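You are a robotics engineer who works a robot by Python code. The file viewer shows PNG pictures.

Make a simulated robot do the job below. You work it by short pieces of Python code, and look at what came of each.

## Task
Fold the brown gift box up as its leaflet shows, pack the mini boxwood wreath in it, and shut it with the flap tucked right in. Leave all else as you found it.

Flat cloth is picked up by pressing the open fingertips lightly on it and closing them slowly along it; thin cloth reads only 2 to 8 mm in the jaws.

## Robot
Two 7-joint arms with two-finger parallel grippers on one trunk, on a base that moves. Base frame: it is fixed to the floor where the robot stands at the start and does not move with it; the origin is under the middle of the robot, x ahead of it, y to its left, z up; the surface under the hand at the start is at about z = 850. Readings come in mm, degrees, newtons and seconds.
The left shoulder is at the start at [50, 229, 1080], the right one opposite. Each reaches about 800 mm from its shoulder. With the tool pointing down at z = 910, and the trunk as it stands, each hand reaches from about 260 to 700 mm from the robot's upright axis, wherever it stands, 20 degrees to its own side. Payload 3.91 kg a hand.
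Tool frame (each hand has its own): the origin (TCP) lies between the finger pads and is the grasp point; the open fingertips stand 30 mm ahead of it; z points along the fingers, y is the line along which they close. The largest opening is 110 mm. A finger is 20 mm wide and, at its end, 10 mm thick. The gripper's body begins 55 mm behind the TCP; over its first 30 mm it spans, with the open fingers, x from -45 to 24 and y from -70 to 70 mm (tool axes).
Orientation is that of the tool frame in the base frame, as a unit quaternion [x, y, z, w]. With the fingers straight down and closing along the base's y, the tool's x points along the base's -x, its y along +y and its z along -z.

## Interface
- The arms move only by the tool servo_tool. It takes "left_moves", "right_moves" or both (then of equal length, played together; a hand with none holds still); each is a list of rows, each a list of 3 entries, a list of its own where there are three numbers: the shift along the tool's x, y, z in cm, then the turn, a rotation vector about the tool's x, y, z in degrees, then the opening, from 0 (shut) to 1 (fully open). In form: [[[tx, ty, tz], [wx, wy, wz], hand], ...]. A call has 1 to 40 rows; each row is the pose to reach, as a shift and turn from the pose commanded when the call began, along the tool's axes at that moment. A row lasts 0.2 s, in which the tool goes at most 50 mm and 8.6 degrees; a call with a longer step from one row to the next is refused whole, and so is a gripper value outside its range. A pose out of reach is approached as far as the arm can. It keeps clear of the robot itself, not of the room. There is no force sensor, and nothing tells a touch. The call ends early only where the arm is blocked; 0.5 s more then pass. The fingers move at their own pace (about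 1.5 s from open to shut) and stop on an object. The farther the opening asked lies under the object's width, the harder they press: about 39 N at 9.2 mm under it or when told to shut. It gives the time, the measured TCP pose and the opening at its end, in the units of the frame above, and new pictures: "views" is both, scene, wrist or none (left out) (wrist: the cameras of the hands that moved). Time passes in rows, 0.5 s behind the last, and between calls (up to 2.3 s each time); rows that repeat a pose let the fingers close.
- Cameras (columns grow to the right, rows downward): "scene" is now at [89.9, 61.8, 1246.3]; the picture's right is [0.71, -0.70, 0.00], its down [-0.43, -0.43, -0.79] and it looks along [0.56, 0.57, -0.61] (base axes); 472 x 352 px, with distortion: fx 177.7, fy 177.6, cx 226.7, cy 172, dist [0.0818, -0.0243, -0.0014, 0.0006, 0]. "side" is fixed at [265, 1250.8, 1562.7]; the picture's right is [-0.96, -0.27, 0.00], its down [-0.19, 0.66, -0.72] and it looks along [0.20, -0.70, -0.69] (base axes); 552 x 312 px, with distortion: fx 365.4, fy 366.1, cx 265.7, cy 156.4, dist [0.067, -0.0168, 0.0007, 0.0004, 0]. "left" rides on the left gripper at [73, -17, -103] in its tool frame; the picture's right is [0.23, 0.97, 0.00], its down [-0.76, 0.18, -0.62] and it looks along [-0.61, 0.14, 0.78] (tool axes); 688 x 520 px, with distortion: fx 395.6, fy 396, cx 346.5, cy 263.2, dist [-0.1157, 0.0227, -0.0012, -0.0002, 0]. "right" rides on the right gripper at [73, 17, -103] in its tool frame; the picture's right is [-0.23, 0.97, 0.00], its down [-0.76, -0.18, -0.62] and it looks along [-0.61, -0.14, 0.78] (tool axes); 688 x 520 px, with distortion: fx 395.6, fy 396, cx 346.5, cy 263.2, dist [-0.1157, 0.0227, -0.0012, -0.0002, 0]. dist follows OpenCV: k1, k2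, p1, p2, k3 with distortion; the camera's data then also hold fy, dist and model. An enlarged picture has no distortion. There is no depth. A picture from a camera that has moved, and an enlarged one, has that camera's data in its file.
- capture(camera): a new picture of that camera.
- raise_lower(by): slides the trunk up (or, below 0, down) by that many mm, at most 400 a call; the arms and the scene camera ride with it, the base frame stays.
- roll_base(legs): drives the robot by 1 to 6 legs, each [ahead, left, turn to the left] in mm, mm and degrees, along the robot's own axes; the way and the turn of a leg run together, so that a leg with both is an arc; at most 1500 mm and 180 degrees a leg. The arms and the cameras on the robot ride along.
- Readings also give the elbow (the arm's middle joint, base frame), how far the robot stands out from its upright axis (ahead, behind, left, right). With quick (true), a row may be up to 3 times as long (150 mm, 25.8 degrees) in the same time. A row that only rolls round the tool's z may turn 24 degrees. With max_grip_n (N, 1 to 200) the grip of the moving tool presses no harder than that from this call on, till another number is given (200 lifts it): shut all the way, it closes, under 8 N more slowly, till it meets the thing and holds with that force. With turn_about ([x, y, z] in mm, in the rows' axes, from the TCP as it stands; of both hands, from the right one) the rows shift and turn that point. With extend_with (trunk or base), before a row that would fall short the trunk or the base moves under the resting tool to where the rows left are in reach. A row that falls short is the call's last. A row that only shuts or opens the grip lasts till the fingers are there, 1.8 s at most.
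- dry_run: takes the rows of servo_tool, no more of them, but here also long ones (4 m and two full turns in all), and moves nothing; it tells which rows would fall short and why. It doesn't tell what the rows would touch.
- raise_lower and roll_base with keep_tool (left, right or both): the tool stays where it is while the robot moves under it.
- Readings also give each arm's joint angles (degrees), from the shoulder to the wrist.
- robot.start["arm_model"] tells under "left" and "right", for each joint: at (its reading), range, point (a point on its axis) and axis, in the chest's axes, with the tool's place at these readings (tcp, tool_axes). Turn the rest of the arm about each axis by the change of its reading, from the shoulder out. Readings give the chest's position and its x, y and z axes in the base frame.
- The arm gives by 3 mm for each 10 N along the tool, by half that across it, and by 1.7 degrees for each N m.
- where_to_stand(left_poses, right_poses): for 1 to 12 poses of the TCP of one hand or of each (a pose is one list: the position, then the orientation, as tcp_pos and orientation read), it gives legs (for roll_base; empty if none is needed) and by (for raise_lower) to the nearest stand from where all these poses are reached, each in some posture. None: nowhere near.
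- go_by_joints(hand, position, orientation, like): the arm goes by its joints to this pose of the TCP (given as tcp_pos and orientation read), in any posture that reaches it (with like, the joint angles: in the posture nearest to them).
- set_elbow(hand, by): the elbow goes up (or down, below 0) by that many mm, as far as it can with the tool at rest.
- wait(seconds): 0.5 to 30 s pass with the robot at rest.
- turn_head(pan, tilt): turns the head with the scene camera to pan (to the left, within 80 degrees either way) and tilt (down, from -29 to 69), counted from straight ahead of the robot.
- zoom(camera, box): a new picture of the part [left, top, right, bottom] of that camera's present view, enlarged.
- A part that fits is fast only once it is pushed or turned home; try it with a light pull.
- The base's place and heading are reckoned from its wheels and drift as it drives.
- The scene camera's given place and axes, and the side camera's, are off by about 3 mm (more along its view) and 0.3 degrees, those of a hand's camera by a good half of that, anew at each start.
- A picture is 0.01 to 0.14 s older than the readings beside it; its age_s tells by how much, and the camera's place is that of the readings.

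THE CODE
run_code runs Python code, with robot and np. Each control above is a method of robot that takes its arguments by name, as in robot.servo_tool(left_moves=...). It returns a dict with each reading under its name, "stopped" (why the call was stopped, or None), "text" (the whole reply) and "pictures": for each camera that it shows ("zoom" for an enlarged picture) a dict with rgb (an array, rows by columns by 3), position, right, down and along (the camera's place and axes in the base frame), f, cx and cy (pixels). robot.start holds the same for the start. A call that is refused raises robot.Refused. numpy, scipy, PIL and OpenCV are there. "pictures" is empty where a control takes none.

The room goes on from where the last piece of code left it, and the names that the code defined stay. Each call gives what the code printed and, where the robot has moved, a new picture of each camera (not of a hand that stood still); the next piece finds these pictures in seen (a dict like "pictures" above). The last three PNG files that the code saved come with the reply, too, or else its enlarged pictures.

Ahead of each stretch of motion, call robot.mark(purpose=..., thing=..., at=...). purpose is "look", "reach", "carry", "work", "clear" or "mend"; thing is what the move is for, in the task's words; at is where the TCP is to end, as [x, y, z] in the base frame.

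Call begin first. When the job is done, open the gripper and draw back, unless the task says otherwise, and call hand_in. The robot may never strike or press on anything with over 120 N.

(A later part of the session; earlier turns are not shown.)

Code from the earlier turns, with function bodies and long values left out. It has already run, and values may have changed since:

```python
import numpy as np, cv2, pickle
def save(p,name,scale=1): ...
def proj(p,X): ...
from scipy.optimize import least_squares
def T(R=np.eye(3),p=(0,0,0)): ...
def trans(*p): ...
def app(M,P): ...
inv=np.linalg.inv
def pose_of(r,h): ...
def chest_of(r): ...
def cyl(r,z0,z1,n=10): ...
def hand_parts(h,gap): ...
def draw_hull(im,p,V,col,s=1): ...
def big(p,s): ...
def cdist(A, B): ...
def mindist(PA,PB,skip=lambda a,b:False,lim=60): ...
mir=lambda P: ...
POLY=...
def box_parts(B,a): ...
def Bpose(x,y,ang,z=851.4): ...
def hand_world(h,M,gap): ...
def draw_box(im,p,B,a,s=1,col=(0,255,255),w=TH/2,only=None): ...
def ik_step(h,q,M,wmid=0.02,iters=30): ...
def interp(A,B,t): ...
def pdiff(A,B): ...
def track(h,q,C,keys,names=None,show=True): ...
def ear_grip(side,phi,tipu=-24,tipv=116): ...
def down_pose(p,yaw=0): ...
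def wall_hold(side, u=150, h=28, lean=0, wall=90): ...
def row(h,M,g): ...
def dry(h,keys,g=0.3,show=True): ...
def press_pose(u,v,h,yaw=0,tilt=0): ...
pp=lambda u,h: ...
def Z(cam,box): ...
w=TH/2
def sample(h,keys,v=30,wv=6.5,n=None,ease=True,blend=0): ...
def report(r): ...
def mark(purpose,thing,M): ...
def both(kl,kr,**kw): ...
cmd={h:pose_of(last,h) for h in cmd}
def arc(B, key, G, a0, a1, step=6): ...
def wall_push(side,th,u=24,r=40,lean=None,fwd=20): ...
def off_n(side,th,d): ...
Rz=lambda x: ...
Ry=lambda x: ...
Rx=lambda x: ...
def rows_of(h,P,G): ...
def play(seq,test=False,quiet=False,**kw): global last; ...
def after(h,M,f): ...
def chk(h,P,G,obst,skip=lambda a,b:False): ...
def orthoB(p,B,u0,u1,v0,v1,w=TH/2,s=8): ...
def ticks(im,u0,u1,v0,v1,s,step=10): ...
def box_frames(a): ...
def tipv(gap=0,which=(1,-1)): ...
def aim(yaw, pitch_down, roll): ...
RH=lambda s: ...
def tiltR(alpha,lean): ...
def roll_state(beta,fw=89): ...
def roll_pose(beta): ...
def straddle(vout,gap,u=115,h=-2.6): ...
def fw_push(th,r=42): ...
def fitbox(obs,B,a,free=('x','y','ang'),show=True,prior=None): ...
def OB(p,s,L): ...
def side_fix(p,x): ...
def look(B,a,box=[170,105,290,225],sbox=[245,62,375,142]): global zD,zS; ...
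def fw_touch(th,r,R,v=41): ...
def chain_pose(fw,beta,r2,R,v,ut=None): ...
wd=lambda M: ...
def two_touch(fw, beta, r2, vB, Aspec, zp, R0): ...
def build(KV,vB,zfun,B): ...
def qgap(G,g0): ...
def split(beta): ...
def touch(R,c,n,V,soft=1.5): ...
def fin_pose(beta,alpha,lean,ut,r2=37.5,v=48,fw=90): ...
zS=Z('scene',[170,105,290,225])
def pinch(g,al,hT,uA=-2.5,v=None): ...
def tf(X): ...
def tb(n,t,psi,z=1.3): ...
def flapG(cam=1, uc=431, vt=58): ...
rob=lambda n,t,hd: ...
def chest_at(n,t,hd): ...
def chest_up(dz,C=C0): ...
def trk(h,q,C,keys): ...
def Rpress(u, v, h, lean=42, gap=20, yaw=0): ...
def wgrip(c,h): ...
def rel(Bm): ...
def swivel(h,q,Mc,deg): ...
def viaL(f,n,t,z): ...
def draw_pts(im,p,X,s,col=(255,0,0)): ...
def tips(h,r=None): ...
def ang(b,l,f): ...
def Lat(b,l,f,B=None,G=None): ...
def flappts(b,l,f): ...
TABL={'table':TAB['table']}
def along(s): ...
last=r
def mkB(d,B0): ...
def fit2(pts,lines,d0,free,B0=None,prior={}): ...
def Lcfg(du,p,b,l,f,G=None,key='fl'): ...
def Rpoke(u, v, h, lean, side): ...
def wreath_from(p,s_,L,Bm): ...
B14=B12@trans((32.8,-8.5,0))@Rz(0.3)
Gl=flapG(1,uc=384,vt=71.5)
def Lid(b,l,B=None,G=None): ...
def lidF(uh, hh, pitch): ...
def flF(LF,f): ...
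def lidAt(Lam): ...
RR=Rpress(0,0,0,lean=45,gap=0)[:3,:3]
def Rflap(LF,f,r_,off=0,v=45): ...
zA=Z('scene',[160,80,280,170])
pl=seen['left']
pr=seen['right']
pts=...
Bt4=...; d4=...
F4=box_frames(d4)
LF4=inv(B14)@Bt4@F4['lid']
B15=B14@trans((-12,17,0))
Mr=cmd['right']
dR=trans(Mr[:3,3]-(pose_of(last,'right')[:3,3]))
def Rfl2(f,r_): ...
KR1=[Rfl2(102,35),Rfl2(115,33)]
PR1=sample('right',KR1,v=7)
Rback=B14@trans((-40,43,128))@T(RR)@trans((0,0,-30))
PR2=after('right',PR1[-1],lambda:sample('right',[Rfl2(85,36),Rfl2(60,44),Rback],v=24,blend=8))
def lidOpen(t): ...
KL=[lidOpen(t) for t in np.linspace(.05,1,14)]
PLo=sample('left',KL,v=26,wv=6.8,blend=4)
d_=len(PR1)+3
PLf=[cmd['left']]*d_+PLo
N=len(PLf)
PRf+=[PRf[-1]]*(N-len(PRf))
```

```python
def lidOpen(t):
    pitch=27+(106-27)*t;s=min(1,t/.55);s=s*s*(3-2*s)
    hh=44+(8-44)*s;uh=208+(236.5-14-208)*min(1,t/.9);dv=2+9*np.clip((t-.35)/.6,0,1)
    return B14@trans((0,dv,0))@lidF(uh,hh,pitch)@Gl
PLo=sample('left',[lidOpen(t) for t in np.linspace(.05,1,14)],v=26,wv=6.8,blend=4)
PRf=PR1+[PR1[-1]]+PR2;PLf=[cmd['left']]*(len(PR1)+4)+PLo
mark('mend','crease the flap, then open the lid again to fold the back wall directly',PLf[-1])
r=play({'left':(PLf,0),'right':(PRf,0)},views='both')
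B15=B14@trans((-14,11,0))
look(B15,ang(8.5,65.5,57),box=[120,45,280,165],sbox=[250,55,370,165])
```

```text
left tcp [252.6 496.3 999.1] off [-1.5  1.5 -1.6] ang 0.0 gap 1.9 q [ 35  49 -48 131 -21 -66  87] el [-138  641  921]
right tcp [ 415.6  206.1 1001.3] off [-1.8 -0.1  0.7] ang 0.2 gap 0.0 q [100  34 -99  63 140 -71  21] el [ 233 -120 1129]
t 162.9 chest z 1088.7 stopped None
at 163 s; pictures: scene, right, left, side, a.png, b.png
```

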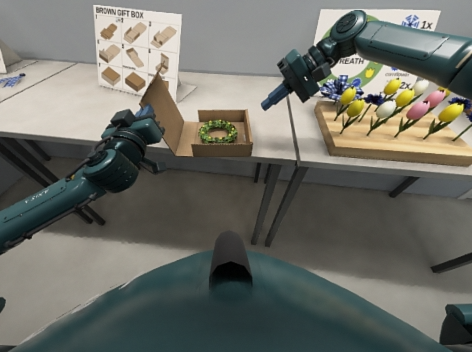

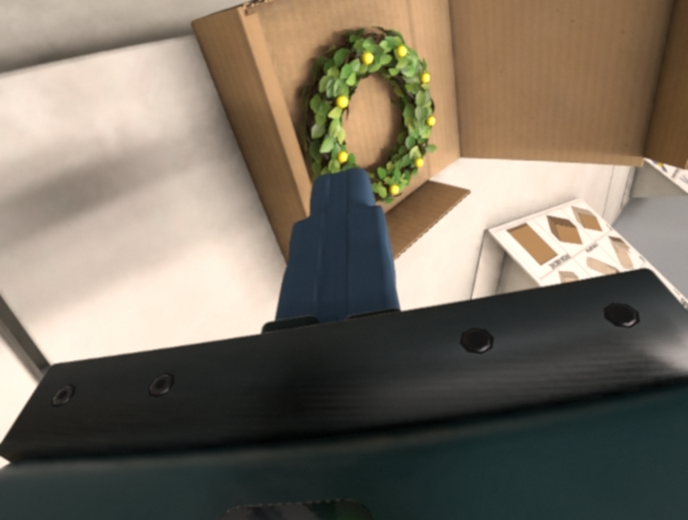

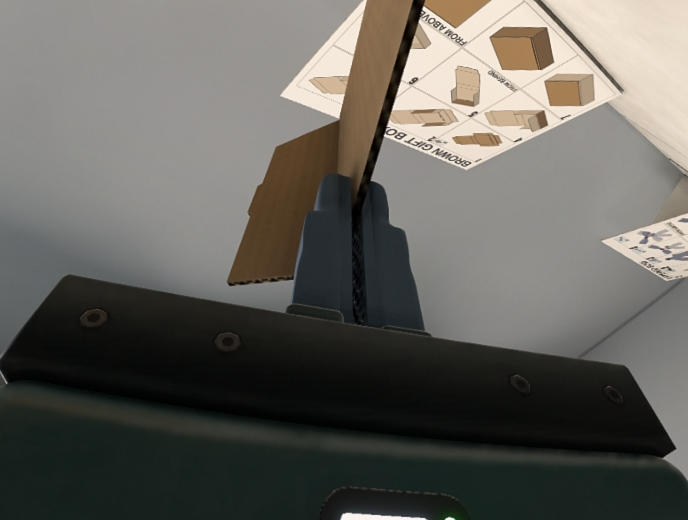

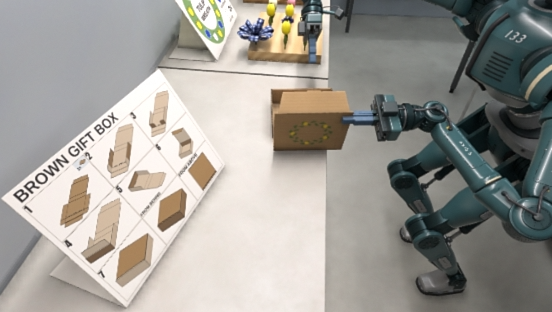

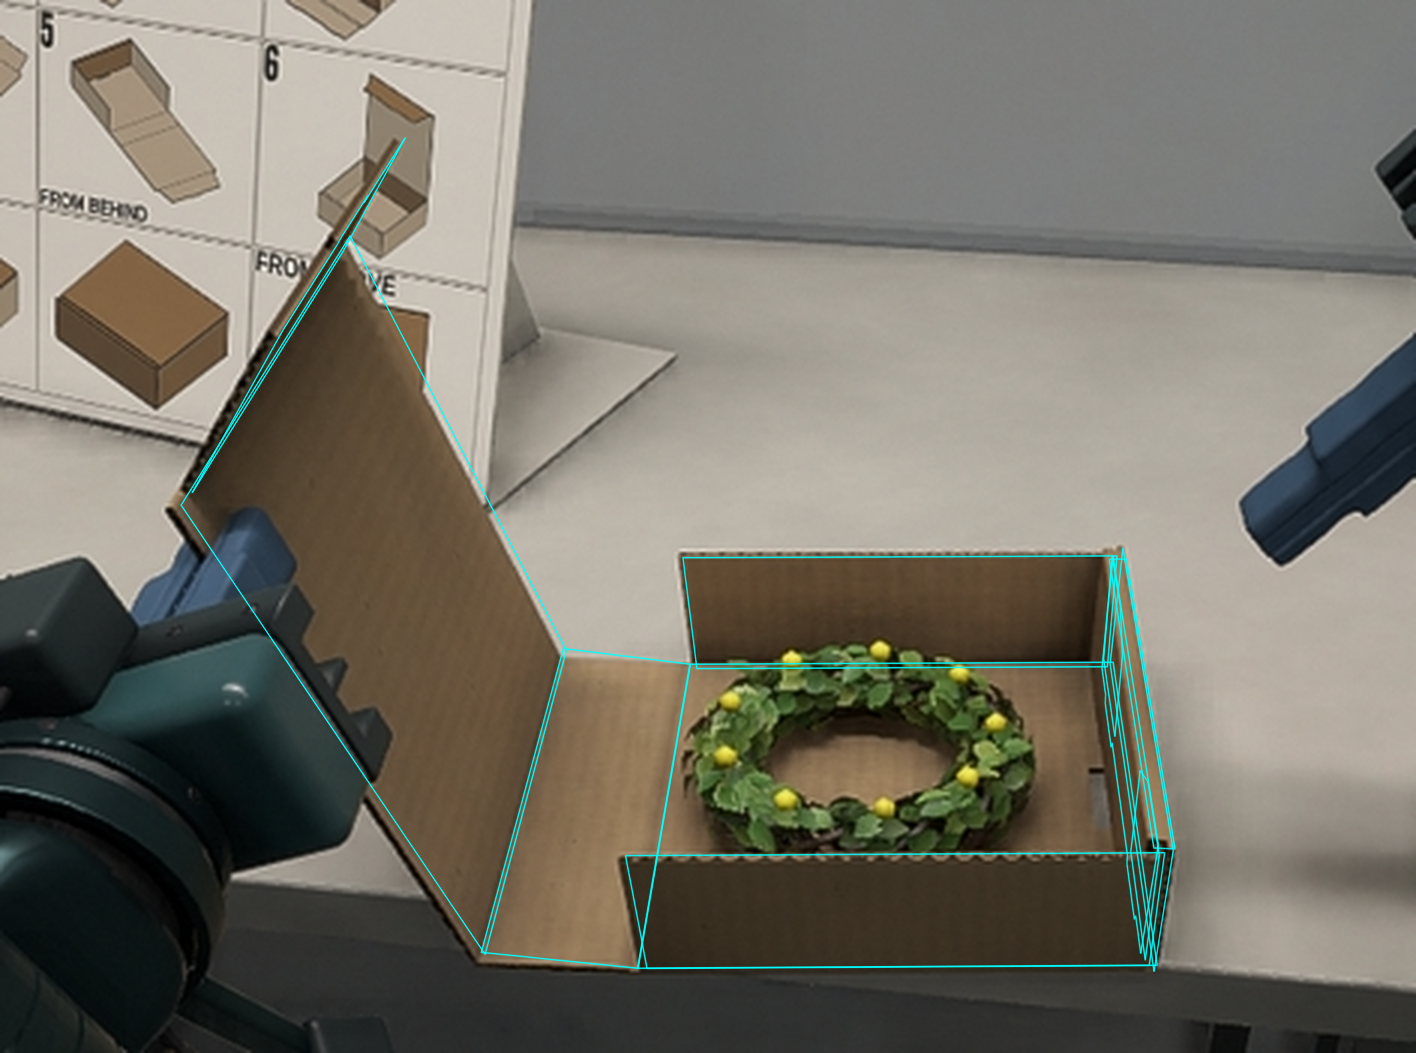

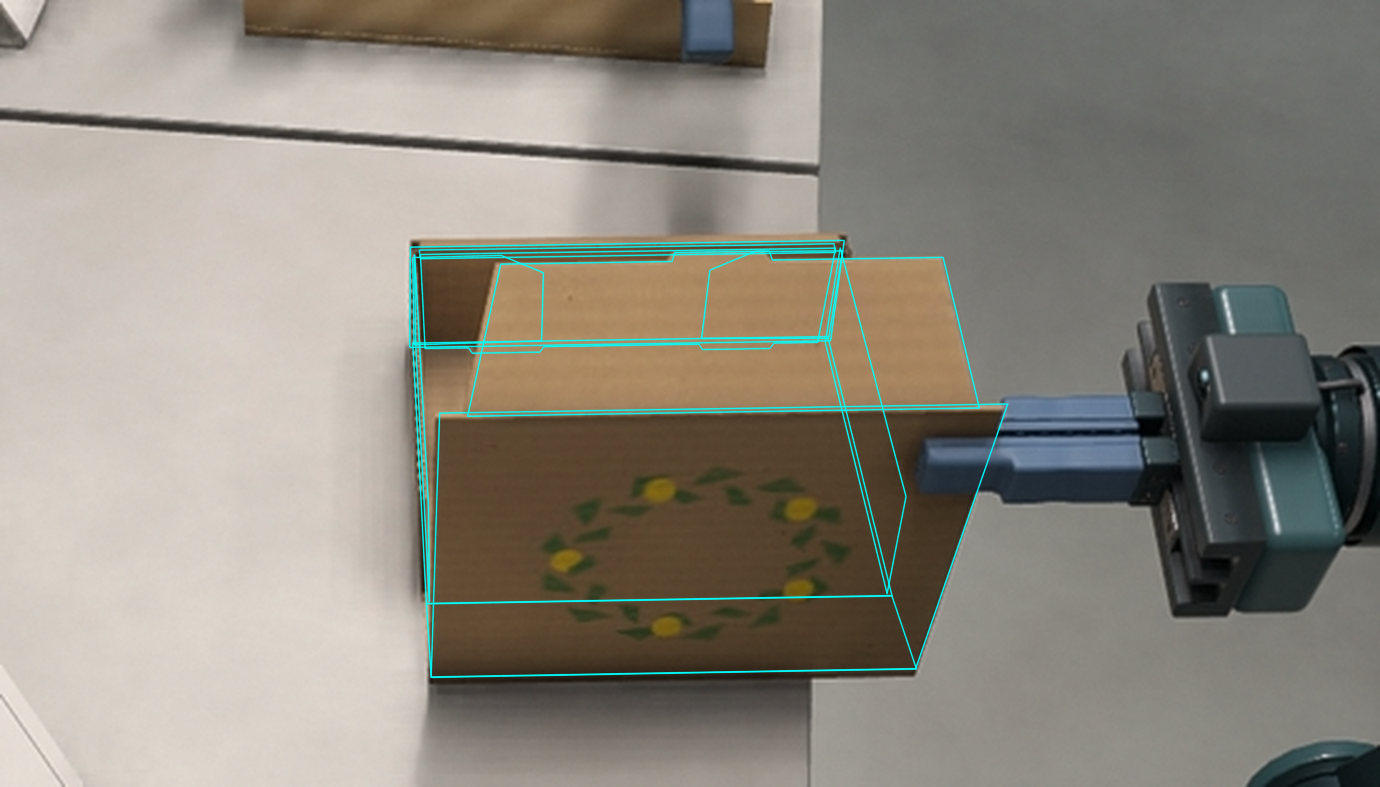

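```python
pl=seen['left'];pr=seen['right'];ML=pose_of(last,'left')
LFw=ML@inv(Gl)
def flapfit(p,L,LFw):
    f=least_squares(lambda x:np.concatenate([proj(p,app(flF(LFw@trans((x[1],0,0)),x[0]),X))[0]-uv for uv,X in L]),[55,0]);print('flap',f.x.round(1),f.fun.round(1));return f.x[0]
flapfit(pl,[((229,284),(460,75,w)),((278,142),(460,-75,w)),((249,212),(463,16,w)),((256,188),(463,-16,w))],LFw)
Gb=flapG(1,uc=217,vt=77)
def Bk(b,B): return B@box_frames(ang(b,0,0))['bk']@Gb
Lg=Bk(6.8,B15);Lp=Lg@trans((0,0,-32))
M0=cmd['left'];La=M0@trans((0,0,-37))
Lm=interp(La,Lp,.5)@trans((0,0,-6))
PL=[M0]+sample('left',[La,Lm,Lp,Lg],v=27,wv=7.5,blend=5)
nL=len(PL);GL=[14]+[26]*(nL-2)+[22]
bp=box_parts(B15,ang(6.5,66.5,57))
chk('left',PL,GL,bp);chk('left',PL,GL,TABL)
PF=after('left',Lg,lambda:sample('left',[Bk(b,B15) for b in (20,35,50,65,78)],v=40,wv=14))
track('left',np.array(last['left_joint angles']),chest_of(last),[La,Lm,Lp,Lg,Bk(40,B15),Bk(78,B15)])
for b in (52,65,78): print(b,mindist(hand_world('left',Bk(b,B15),2.7),{k:v for k,v in box_parts(B15,ang(b,165-b if b<60 else 178-b,70)).items() if k!='bk'}))
play({'left':(PL+PF,GL+[0]*len(PF))},test=True)
```

```text
flap [57.8  0.7] [-0.4 -2.9 -1.6  5.4 -0.5  0.7  2.6 -2.2]
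left [2, 8, 8, 14, 14, 15, 17, 18, 17, 16, 15, 14, 12, 11, 9] (np.float64(2.2), 'f+base', 'lid')
left [60, 60, 60, 60, 60, 60, 60, 60, 60, 57, 50, 46, 37, 21, 12] (np.float64(12.6), 'f+tip', 'table')
l 0 [ 31  51 -48 138 -23 -70  88] margin 6 err 0.0 elbow [-154.  644.  921.]
l 1 [ 15  40 -45 131 -40 -63 120] margin 12 err 0.0 elbow [-179.  588.  853.]
l 2 [  1  23 -37 119 -56 -47 153] margin 18 err 0.0 elbow [-210.  500.  800.]
l 3 [  5  20 -35 113 -53 -43 151] margin 20 err 0.0 elbow [-187.  491.  796.]
l 4 [ 11  25 -42 115 -50 -51 120] margin 28 err 0.0 elbow [-166.  521.  810.]
l 5 [ 21  28 -53 116 -48 -61  86] margin 28 err 0.0 elbow [-132.  544.  830.]
52 (np.float64(3.4), 'f-tip', 'lid')
65 (np.float64(2.9), 'f-tip', 'sL')
78 (np.float64(0.0), 'f-tip', 'sL')
dry: 23 rows; every row is in reach
at 163 s; pictures: scene, side
```

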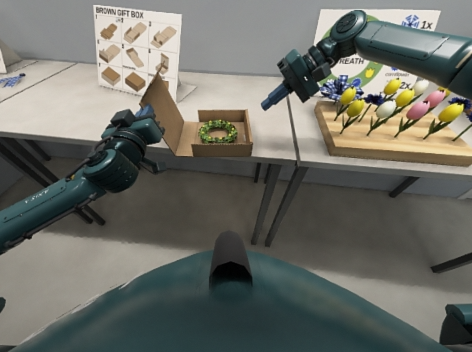

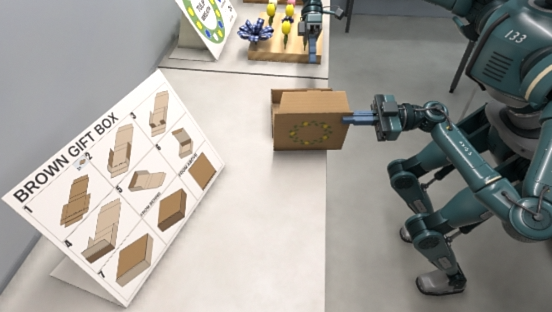

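```python
mark('reach','back wall of the brown gift box',Lg)
r=play({'left':(PL+[Lg,Lg],GL+[11,0])},views='both')
aN=ang(6.8,66.5,57.8)
zA=Z('scene',[150,120,225,176]);im=big(zA,3);draw_box(im,zA,B15,aN,3);draw_pts(im,zA,tips('left'),3);save(im,'a.png')
pl=r['pictures']['left'];im=big(pl,2);draw_box(im,pl,B15,aN,2);save(im,'b.png')
print(np.round(inv(B15@box_frames(aN)['bk'])@pose_of(r,'left'),2))
```

```text
left tcp [265.8 435.2 854. ] off [-1.  -0.4 -1.4] ang 0.2 gap 1.8 q [ 10  26 -42 114 -52 -50 158] el [-173  524  811]
right tcp [ 415.5  206.  1001.4] off [-1.9 -0.2  0.8] ang 0.2 gap 0.0 q [100  34 -99  63 140 -71  21] el [ 233 -120 1129]
t 167.4 chest z 1086.6 stopped None
[[ -1.    -0.    -0.   216.72]
 [  0.     0.    -1.   108.13]
 [  0.    -1.    -0.    -1.4 ]
 [  0.     0.     0.     1.  ]]
at 167 s; pictures: scene, left, side, a.png, b.png
```

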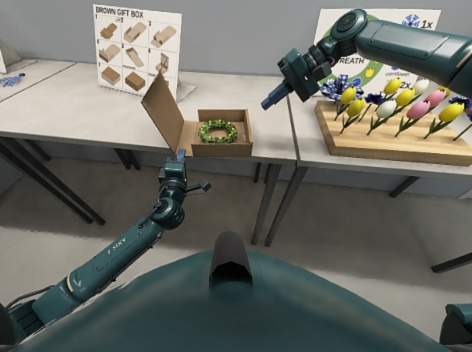

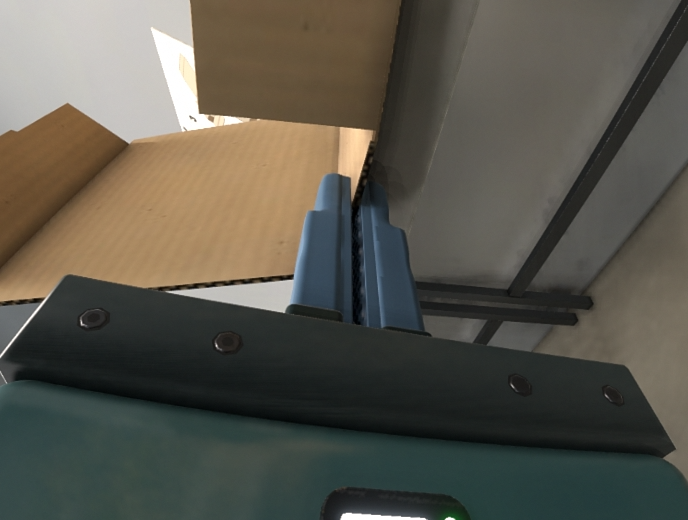

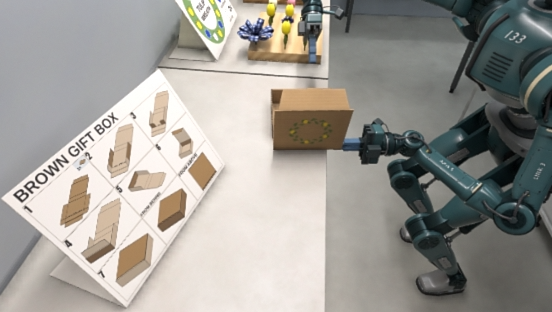

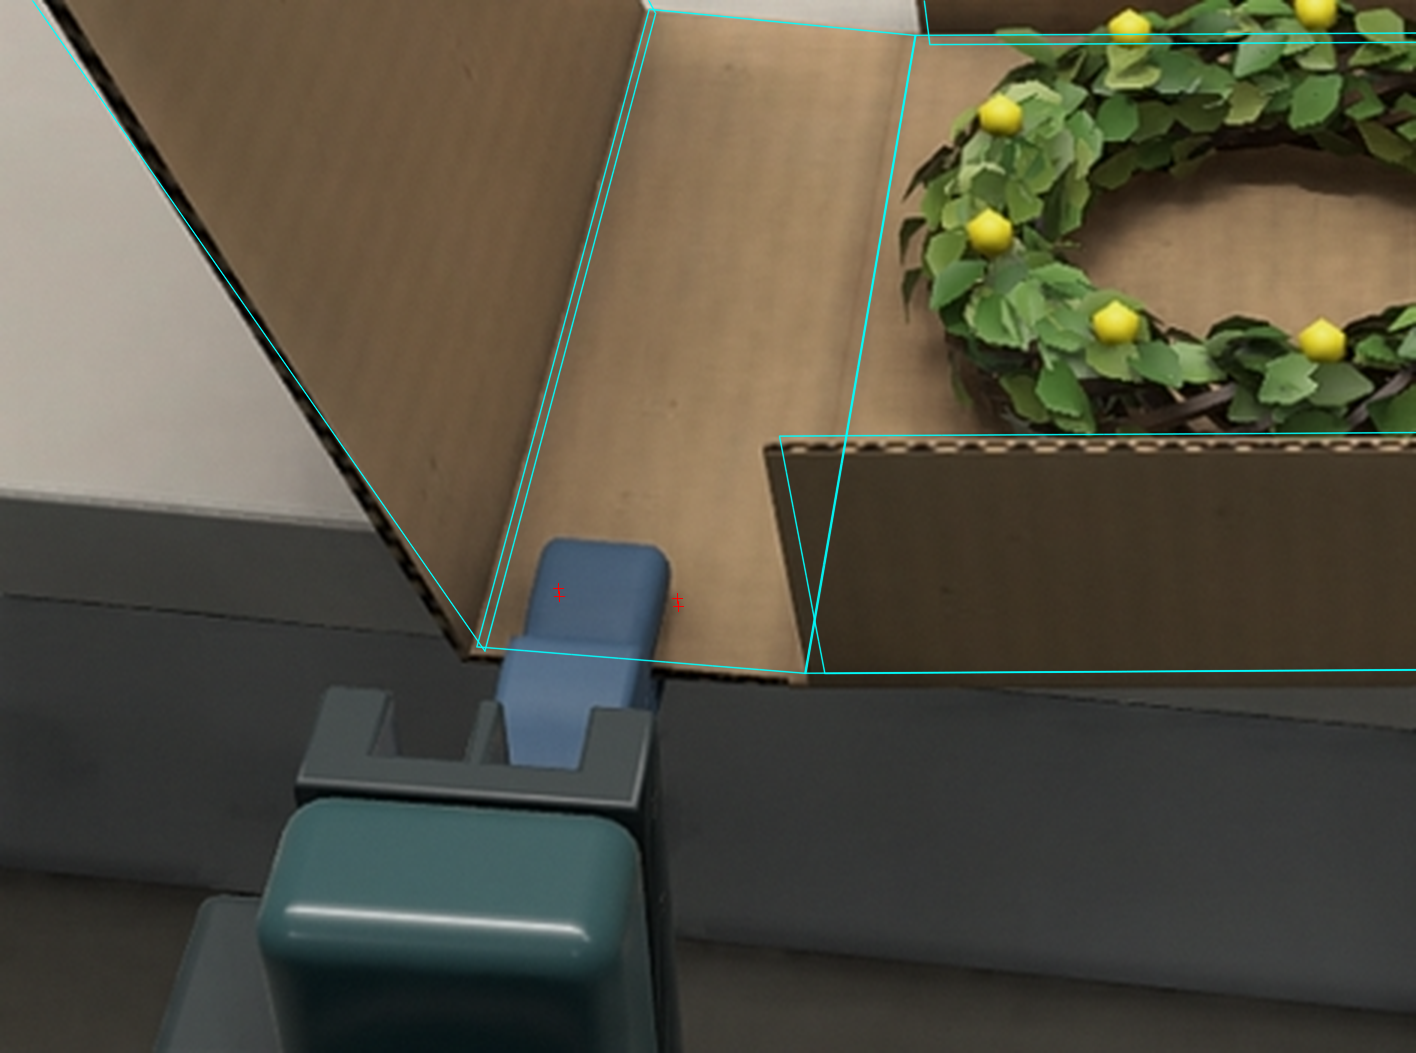

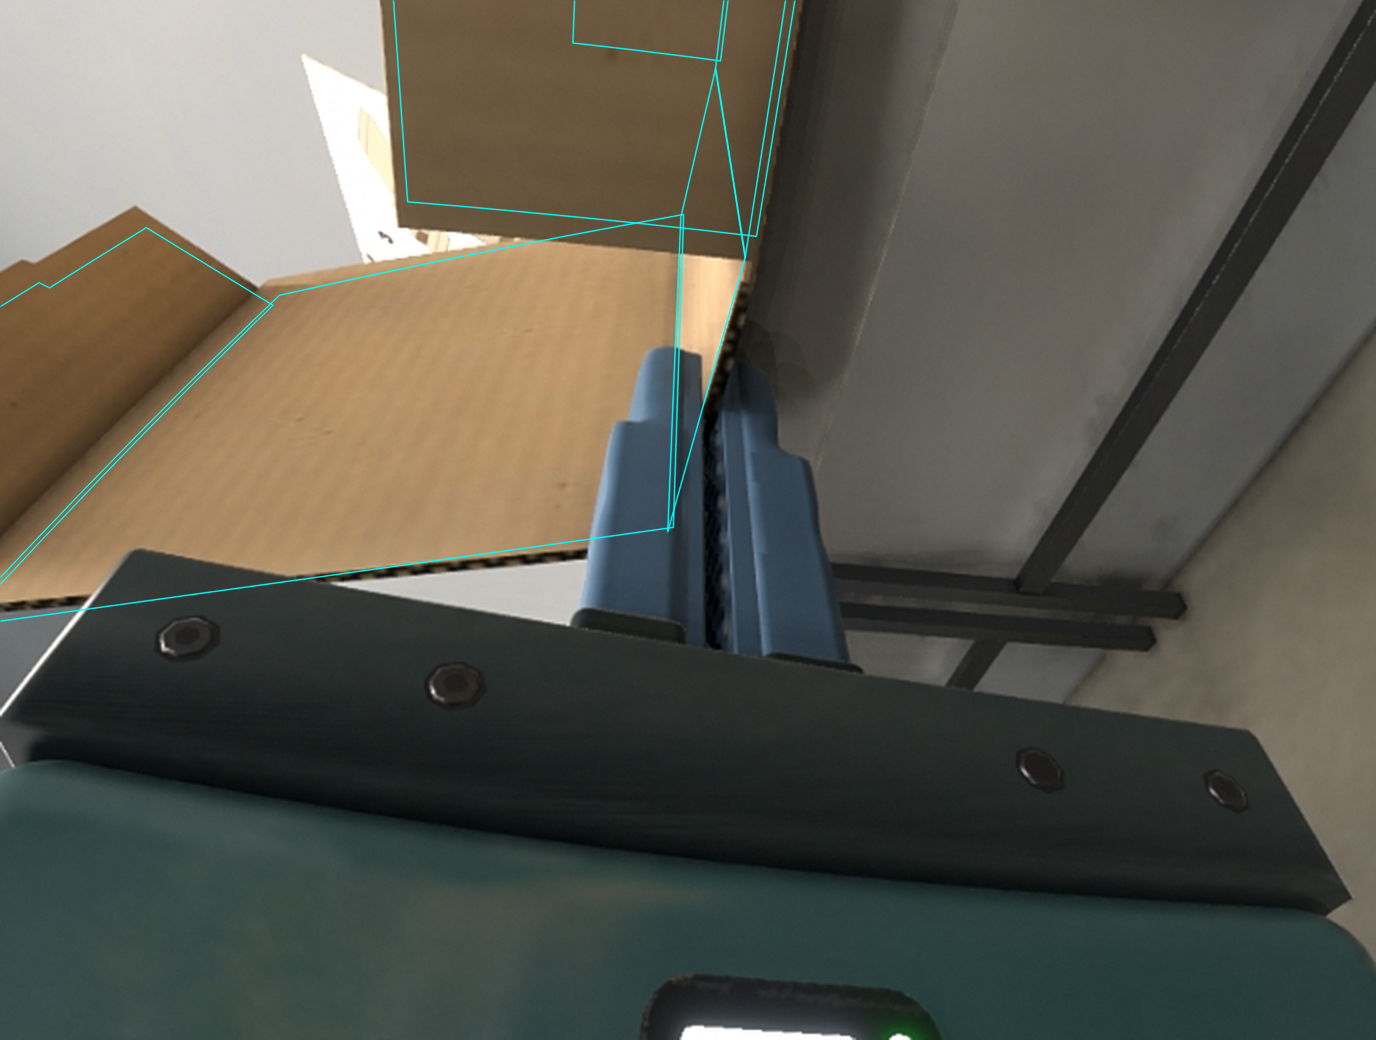

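```python
B16=B15@trans((1.5,0,0))
Gb2=flapG(1,uc=215.5,vt=77)
def Bk(b,B): return B@box_frames(ang(b,0,0))['bk']@Gb2
print(np.round(pdiff(Bk(6.8,B16),cmd['left']),2))
B17=B16@trans((0,-36,0));print('near corners n',tf(app(B17,[(0,97,0),(183,97,0)]))[:,0])
def pmin(b):
    uh,hh=183+54*np.cos(np.radians(b)),54*np.sin(np.radians(b))
    ps=np.linspace(-2,45,941);ok=hh+(uh-180)*np.tan(np.radians(ps))-w/np.cos(np.radians(ps))>=51.3
    return max(ps[ok][0],-0.45)
def LFb(b,p): return box_frames(ang(b,180-p-b,0))['lid']
def tabpt(b,p,f): return np.round(app(flF(LFb(b,p),f),(463,0,-w))[0][[0,2]],1)
for b in (48,50,52,56,60,65,70,75,80): p=pmin(b);print(b,round(p,1),'tab at 58/74:',tabpt(b,p,58),tabpt(b,p,74),'crease',np.round(app(LFb(b,p),(409,0,0))[0][[0,2]],1))
def RR2(lean,side=0): return Rx(-side)[:3,:3]@Rpress(0,0,0,lean=lean,gap=0)[:3,:3]
def Rlow(LF,f,r_,gap,lean=35,side=0,off=0,v=45):
    F=flF(LF,f);c=app(F,(409+r_,v,-w-off))[0];return touch(RR2(lean,side),c,-F[:3,2],tipv(gap,(-1,)))
LF0=LFb(50,180-50-69.5)
Rpre=B17@Rlow(LF0,57.8,26,32,side=10,off=16)
KL=[Bk(20,B16),Bk(33,B16),Bk(43,B16@trans((0,-2,.8))),Bk(48,B16@trans((0,-20,.8))),Bk(50,B17)]
PL=sample('left',KL,v=14,wv=6.5,blend=5)
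Rmid=interp(cmd['right'],Rpre,.45);Rmid[2,3]=Rpre[2,3]+3
PR=sample('right',[Rmid,Rpre],n=len(PL)+2,blend=14);PL+=[PL[-1]]*2
GR=qgap(np.linspace(0,32,len(PR)),0);GR[-1]=32
for i in range(len(PL)):
    M=inv(B16)@PL[i]@inv(Gb2);b=np.degrees(np.arctan2(M[2,0],M[0,0]));Bm=PL[i]@inv(Gb2)@inv(box_frames(ang(b,0,0))['bk'])
    print(i,round(b),mindist(hand_world('right',PR[i],GR[i]),box_parts(Bm,ang(b,69.5,57.8))),mindist(hand_world('left',PL[i],2.7),TABL)[0])
track('right',np.array(last['right_joint angles']),chest_of(last),[Rpre,B17@Rlow(LFb(50,17.5),74,25,32)])
play({'left':(PL,0),'right':(PR,GR)},test=True)
```

```text
[0.18 0.  ]
near corners n [34.3  6.7]
48 17.8 tab at 58/74: [13.3 59.1] [24.2 48.8] crease [55.4 92.9]
50 16.8 tab at 58/74: [11.5 56.3] [22.7 46.3] crease [53.  90.9]
52 15.7 tab at 58/74: [ 9.8 53.6] [21.1 43.7] crease [50.6 89. ]
56 13.4 tab at 58/74: [ 6.5 47.9] [18.2 38.4] crease [45.9 84.8]
60 11.2 tab at 58/74: [ 3.3 41.6] [15.4 32.6] crease [41.2 80. ]
65 8.2 tab at 58/74: [-0.3 33.3] [12.2 24.9] crease [35.6 73.6]
70 5.1 tab at 58/74: [-3.5 23.8] [ 9.5 16.1] crease [30.2 66. ]
75 1.7 tab at 58/74: [-6.  13.1] [7.3 6.2] crease [25.1 57.3]
80 -0.5 tab at 58/74: [-9.   6.5] [4.6 0.2] crease [20.4 51.8]
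0 9 (60, None, None) 12.5
1 13 (60, None, None) 12.6
2 20 (60, None, None) 12.7
3 26 (60, None, None) 12.9
4 33 (60, None, None) 13.4
5 39 (60, None, None) 13.6
6 45 (np.float64(50.2), 'f+tip', 'fl') 10.9
7 48 (np.float64(34.8), 'f-tip', 'fl') 11.3
8 49 (np.float64(20.3), 'f-tip', 'fl') 9.3
9 50 (np.float64(16.4), 'f-tip', 'fl') 7.5
10 50 (np.float64(14.7), 'f-tip', 'fl') 7.5
11 50 (np.float64(13.9), 'f-tip', 'fl') 7.5
r 0 [108   5 -93  43 126 -74  34] margin 28 err 0.0 elbow [ 219.   24. 1184.]
r 1 [ 94  17 -92  51 123 -73  29] margin 39 err 0.0 elbow [ 243.  -32. 1106.]
dry: 12 rows; every row is in reach
at 167 s; pictures: scene, side
```

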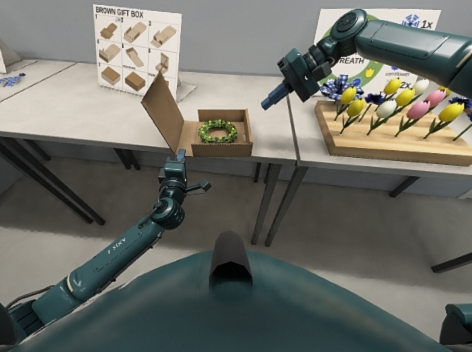

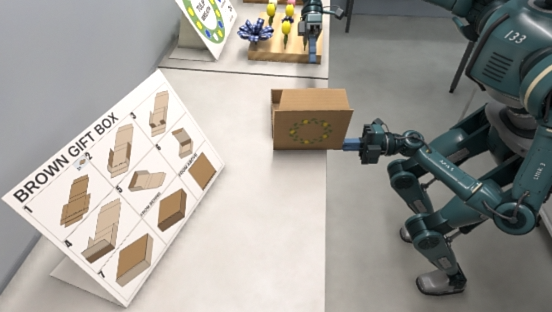

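```python
mark('work','fold the back wall of the brown gift box up',PL[-1])
r=play({'left':(PL,0),'right':(PR,GR)},views='both')
aN=ang(50,69.5,57.8)
look(B17,aN,box=[160,55,280,165],sbox=[245,45,365,155])
pl=r['pictures']['left'];im=big(pl,1.8);draw_box(im,pl,B17,aN,1.8);save(im,'c.png')
```

```text
left tcp [302.3 433.5 876.5] off [-2.3 -2.1  0.2] ang 0.6 gap 1.8 q [ 24  29 -52 110 -46 -56 118] el [-120  555  837]
right tcp [ 393.   363.3 1099.4] off [-0.4 -1.9 -0.2] ang 0.1 gap 32.1 q [ 112    5 -102   44  135  -71   32] el [ 211   25 1197]
t 170.3 chest z 1084.6 stopped None
at 170 s; pictures: scene, right, left, side, a.png, b.png, c.png
```

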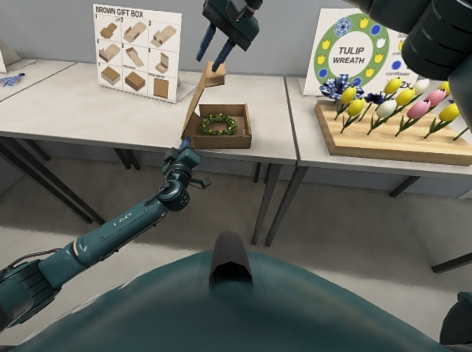

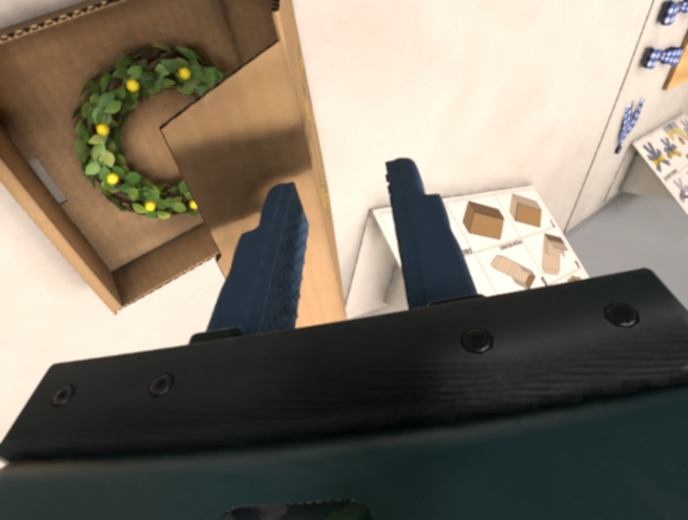

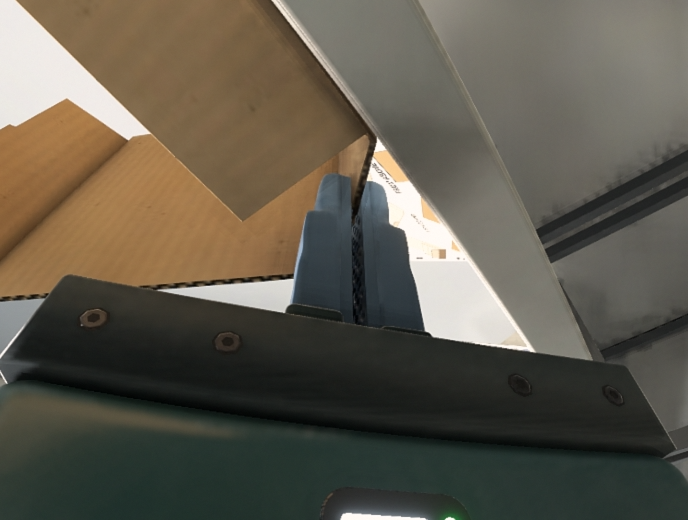

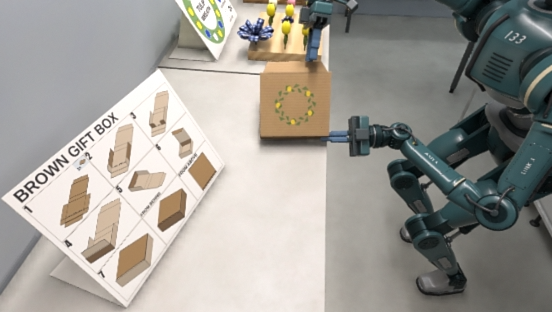

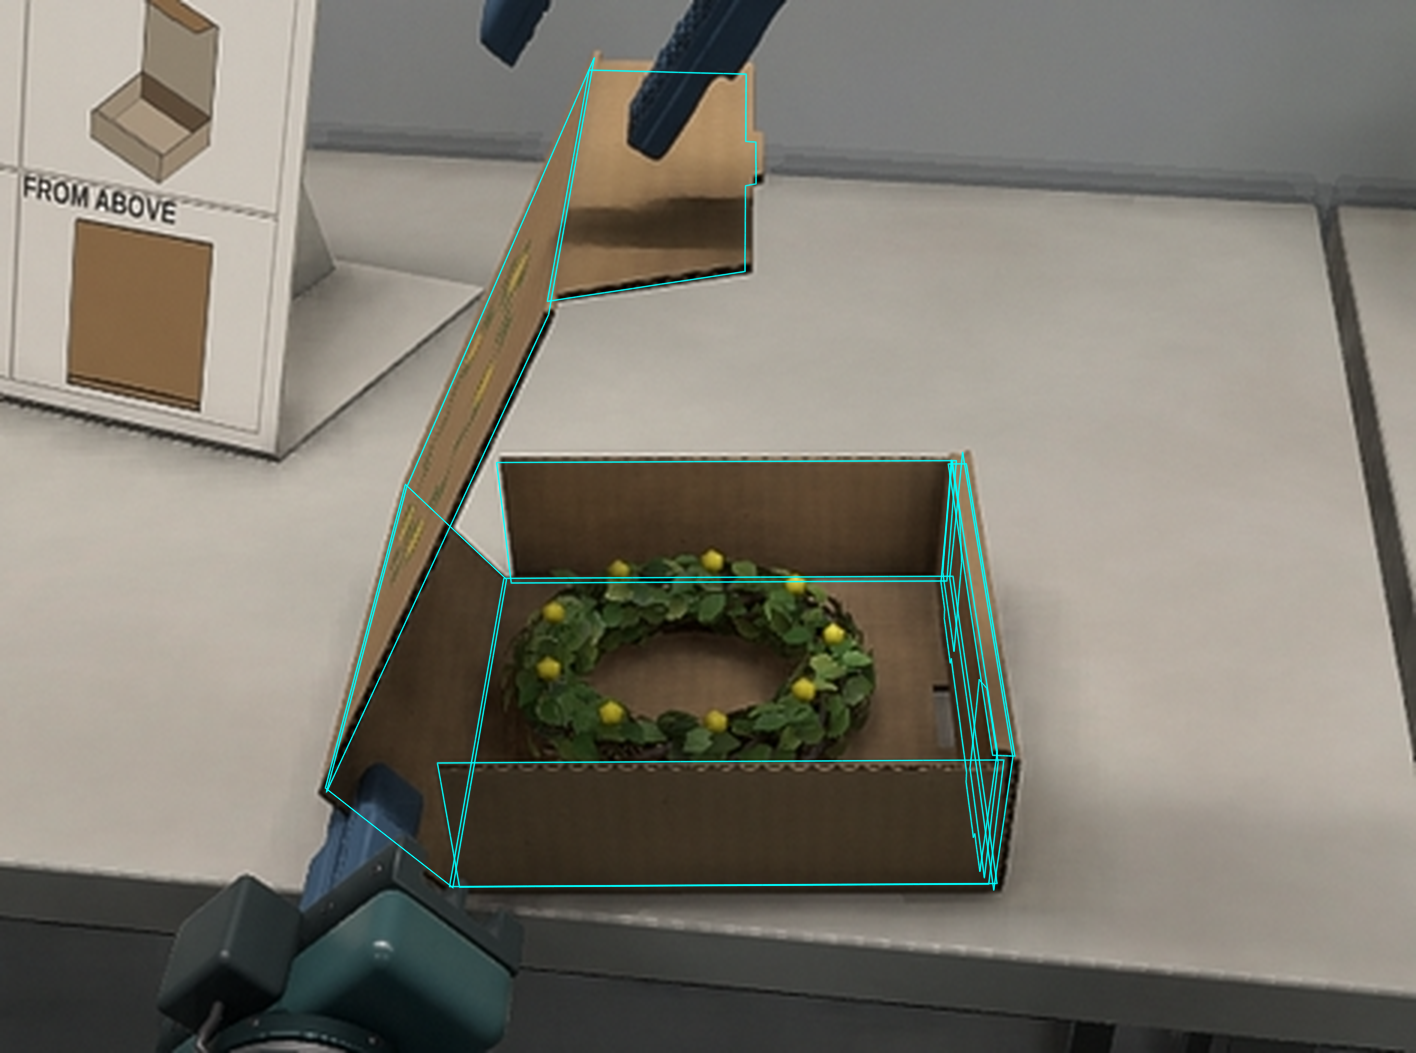

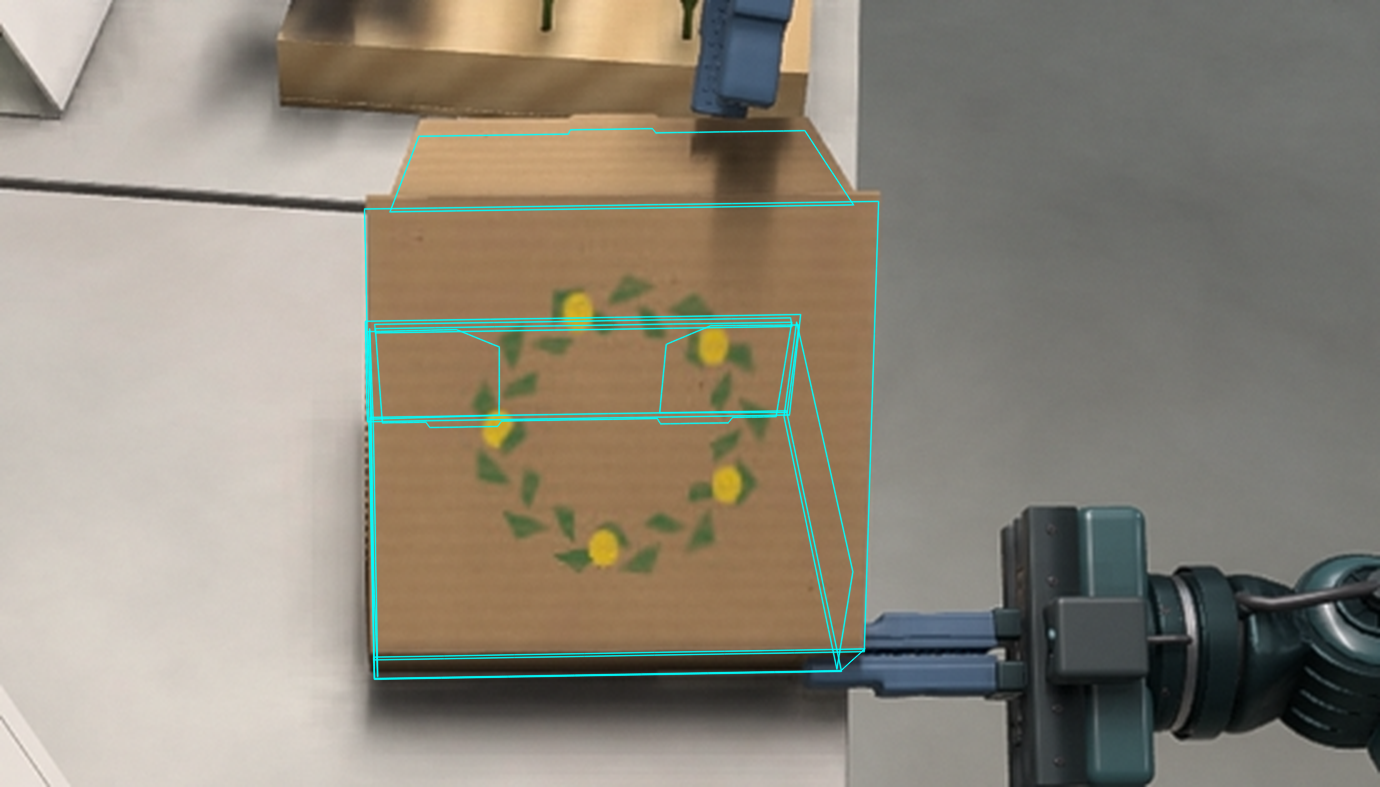

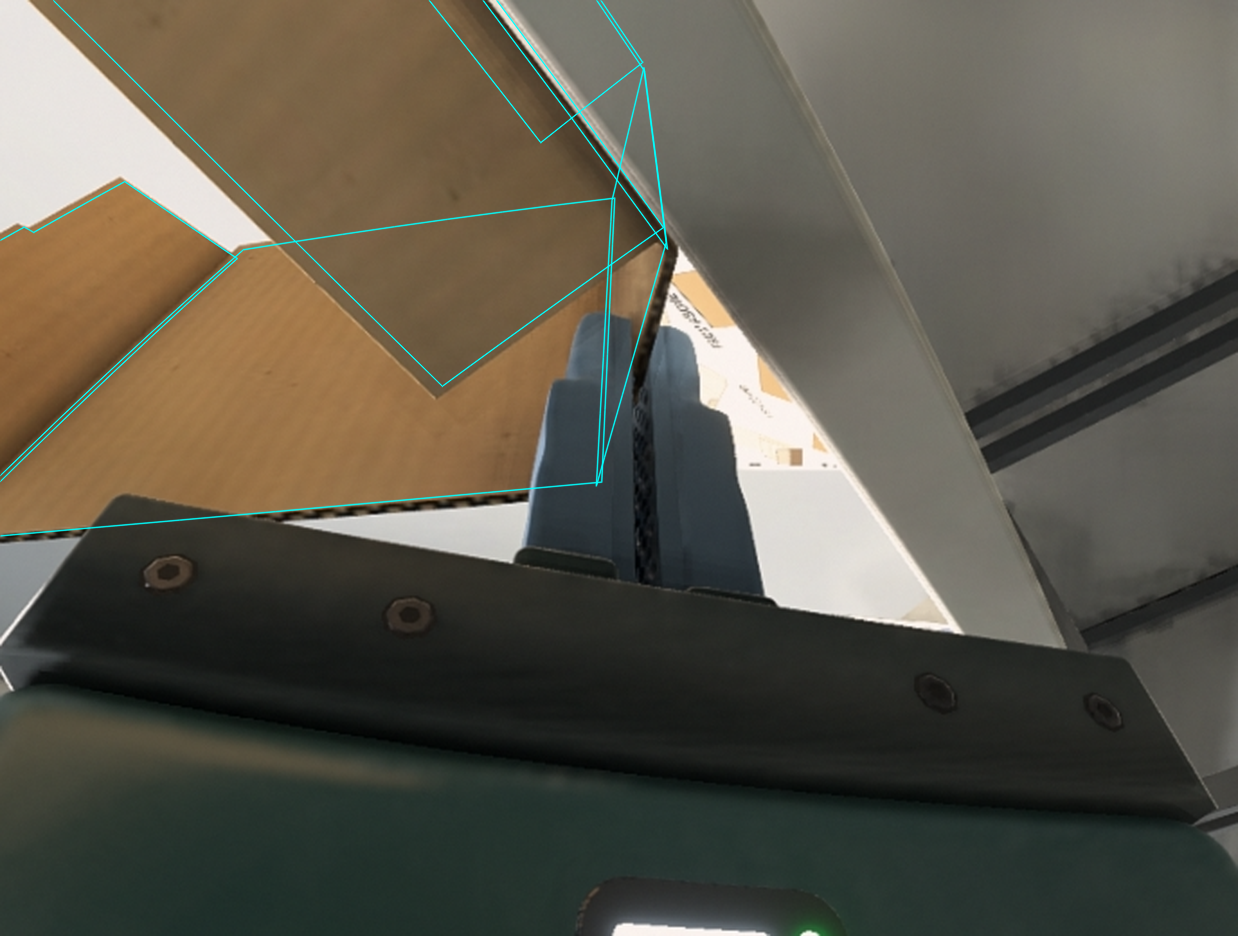

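```python
pts=OB(zS,3,[((498,461),'sR',(180,-147.3,w)),((511,579),'base',(180,-94.6,w)),((1021,760),'fw',(-53.5,97.4,-w)),((966,452),'fw',(-54,-97.4,-w)),((1002,889),'base',(-1.6,97.4,0)),
 ((319,793),'lid',(237,96,-w)),((598,51),'lid',(409,-96.5,-w)),((752,63),'fl',(460,-75,-w)),((752,266),'fl',(460,75,-w)),((551,309),'lid',(409,96.5,-w))])
pl=seen['left'];pts+=OB(pl,1.8,[((437,398),'sL',(180,147.3,-w)),((121,178),'fl',(460,-75,w))])
Bt5,d5=fit2(pts,[],dict(bk=50,lid=69.5,fl=57.8),('du','dv','yaw','bk','lid','fl'),B0=B17)
B18=B17@trans((-0.8,0.5,0))
stages=[(60.5,57.8,26,10),(50,58,26,8),(40,59,26,5),(31,62,26,2),(25,68,25.5,0),(21,73,25,0),(17.8,74,25,0)]
KR=[B18@Rlow(LFb(50,p),f,r_,32,side=s) for p,f,r_,s in stages]
for (p,f,r_,s),M in zip(stages,KR):
    bp=box_parts(B18,ang(50,130-p,f));hr=hand_world('right',M,32)
    up=app(inv(B18@LFb(50,p))@M,tipv(32,(1,)));i=np.argmax(up[:,2])
    print(p,'tab',tabpt(50,p,f),'upper tip in lid frame',np.round(up[i],1),'R-walls',mindist(hr,{k:bp[k] for k in('st','fw','sL')}),'R-lid',mindist({k:v for k,v in hr.items() if k not in('f-tip',)},{k:bp[k] for k in('lid','fl')}))
PR=sample('right',KR,v=16,blend=3)
print(len(PR));play({'right':(PR,32)},test=True)
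```

```text
{'du': -0.0, 'dv': 0.4, 'yaw': 0.1, 'bk': 51.2, 'lid': 68.9, 'fl': 57.4}
 pts [1.1 0.7 0.3 1.2 0.2 1.8 1.8 0.9 1.1 0.8 0.7 0.9] lines []
60.5 tab [ 79.1 195. ] upper tip in lid frame [450.4  53.9 -15.4] R-walls (60, None, None) R-lid (np.float64(13.4), 'f-base', 'fl')
50 tab [ 53.5 166.9] upper tip in lid frame [420.4  50.7 -16.9] R-walls (60, None, None) R-lid (np.float64(17.2), 'f-base', 'fl')
40 tab [ 34.5 135.6] upper tip in lid frame [414.2  51.8 -14.5] R-walls (60, None, None) R-lid (np.float64(14.1), 'f+tip', 'lid')
31 tab [ 23.3 103.3] upper tip in lid frame [408.   53.7 -10.4] R-walls (60, None, None) R-lid (np.float64(9.0), 'f+tip', 'lid')
25 tab [21.4 78.2] upper tip in lid frame [403.   35.   -6.7] R-walls (np.float64(49.6), 'f-tip', 'st') R-lid (np.float64(5.3), 'f+tip', 'lid')
21 tab [22.8 61.3] upper tip in lid frame [399.3  35.   -4.2] R-walls (np.float64(37.5), 'f-tip', 'st') R-lid (np.float64(2.9), 'f+tip', 'lid')
17.8 tab [22.8 49.8] upper tip in lid frame [397.6  35.   -2.7] R-walls (np.float64(29.4), 'f-tip', 'st') R-lid (np.float64(1.3), 'f+tip', 'lid')
13
dry: 13 rows; every row is in reach
at 170 s; pictures: scene, side
```

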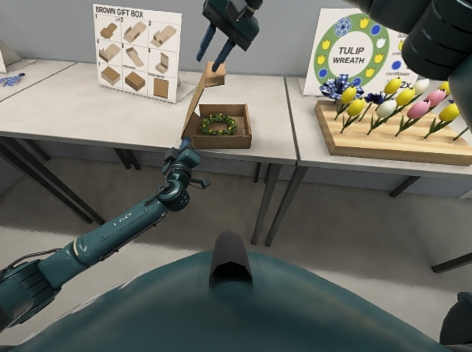

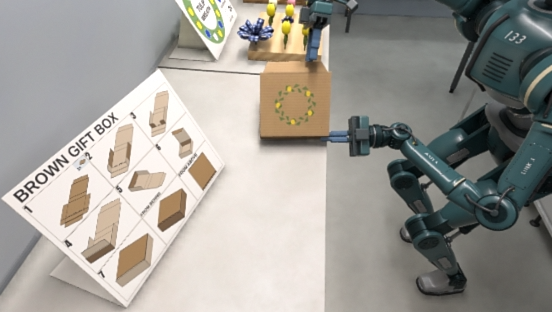

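```python
stages=[(60,57.8,26,10),(50,58,26,8),(40,59,26,5),(31,62,26,2),(25,68,25.5,0),(20.5,73,25,0),(17.2,74,25,0)]
KR=[B18@Rlow(LFb(51,p),f,r_,32,side=s) for p,f,r_,s in stages]
PR=sample('right',KR,v=14,blend=3)
mark('work','tuck the flap inside the front wall',PR[-1])
r=play({'right':(PR,32)},views='both')
aN=ang(51,180-51-17.2,74)
look(B18,aN,box=[172,85,272,160],sbox=[245,60,365,155])
pr=r['pictures']['right'];im=big(pr,1.8);draw_box(im,pr,B18,aN,1.8,only=('fl','lid','st'));save(im,'c.png')
```

```text
left tcp [302.2 433.4 876.5] off [-2.4 -2.2  0.2] ang 0.7 gap 1.8 q [ 24  29 -52 109 -46 -56 118] el [-119  556  835]
right tcp [416.1 290.5 958.5] off [ 1.8 -0.8 -0. ] ang 0.4 gap 32.1 q [  98   16 -102   51  133  -70   26] el [ 239  -31 1125]
t 173.4 chest z 1084.4 stopped None
at 173 s; pictures: scene, right, side, a.png, b.png, c.png
```

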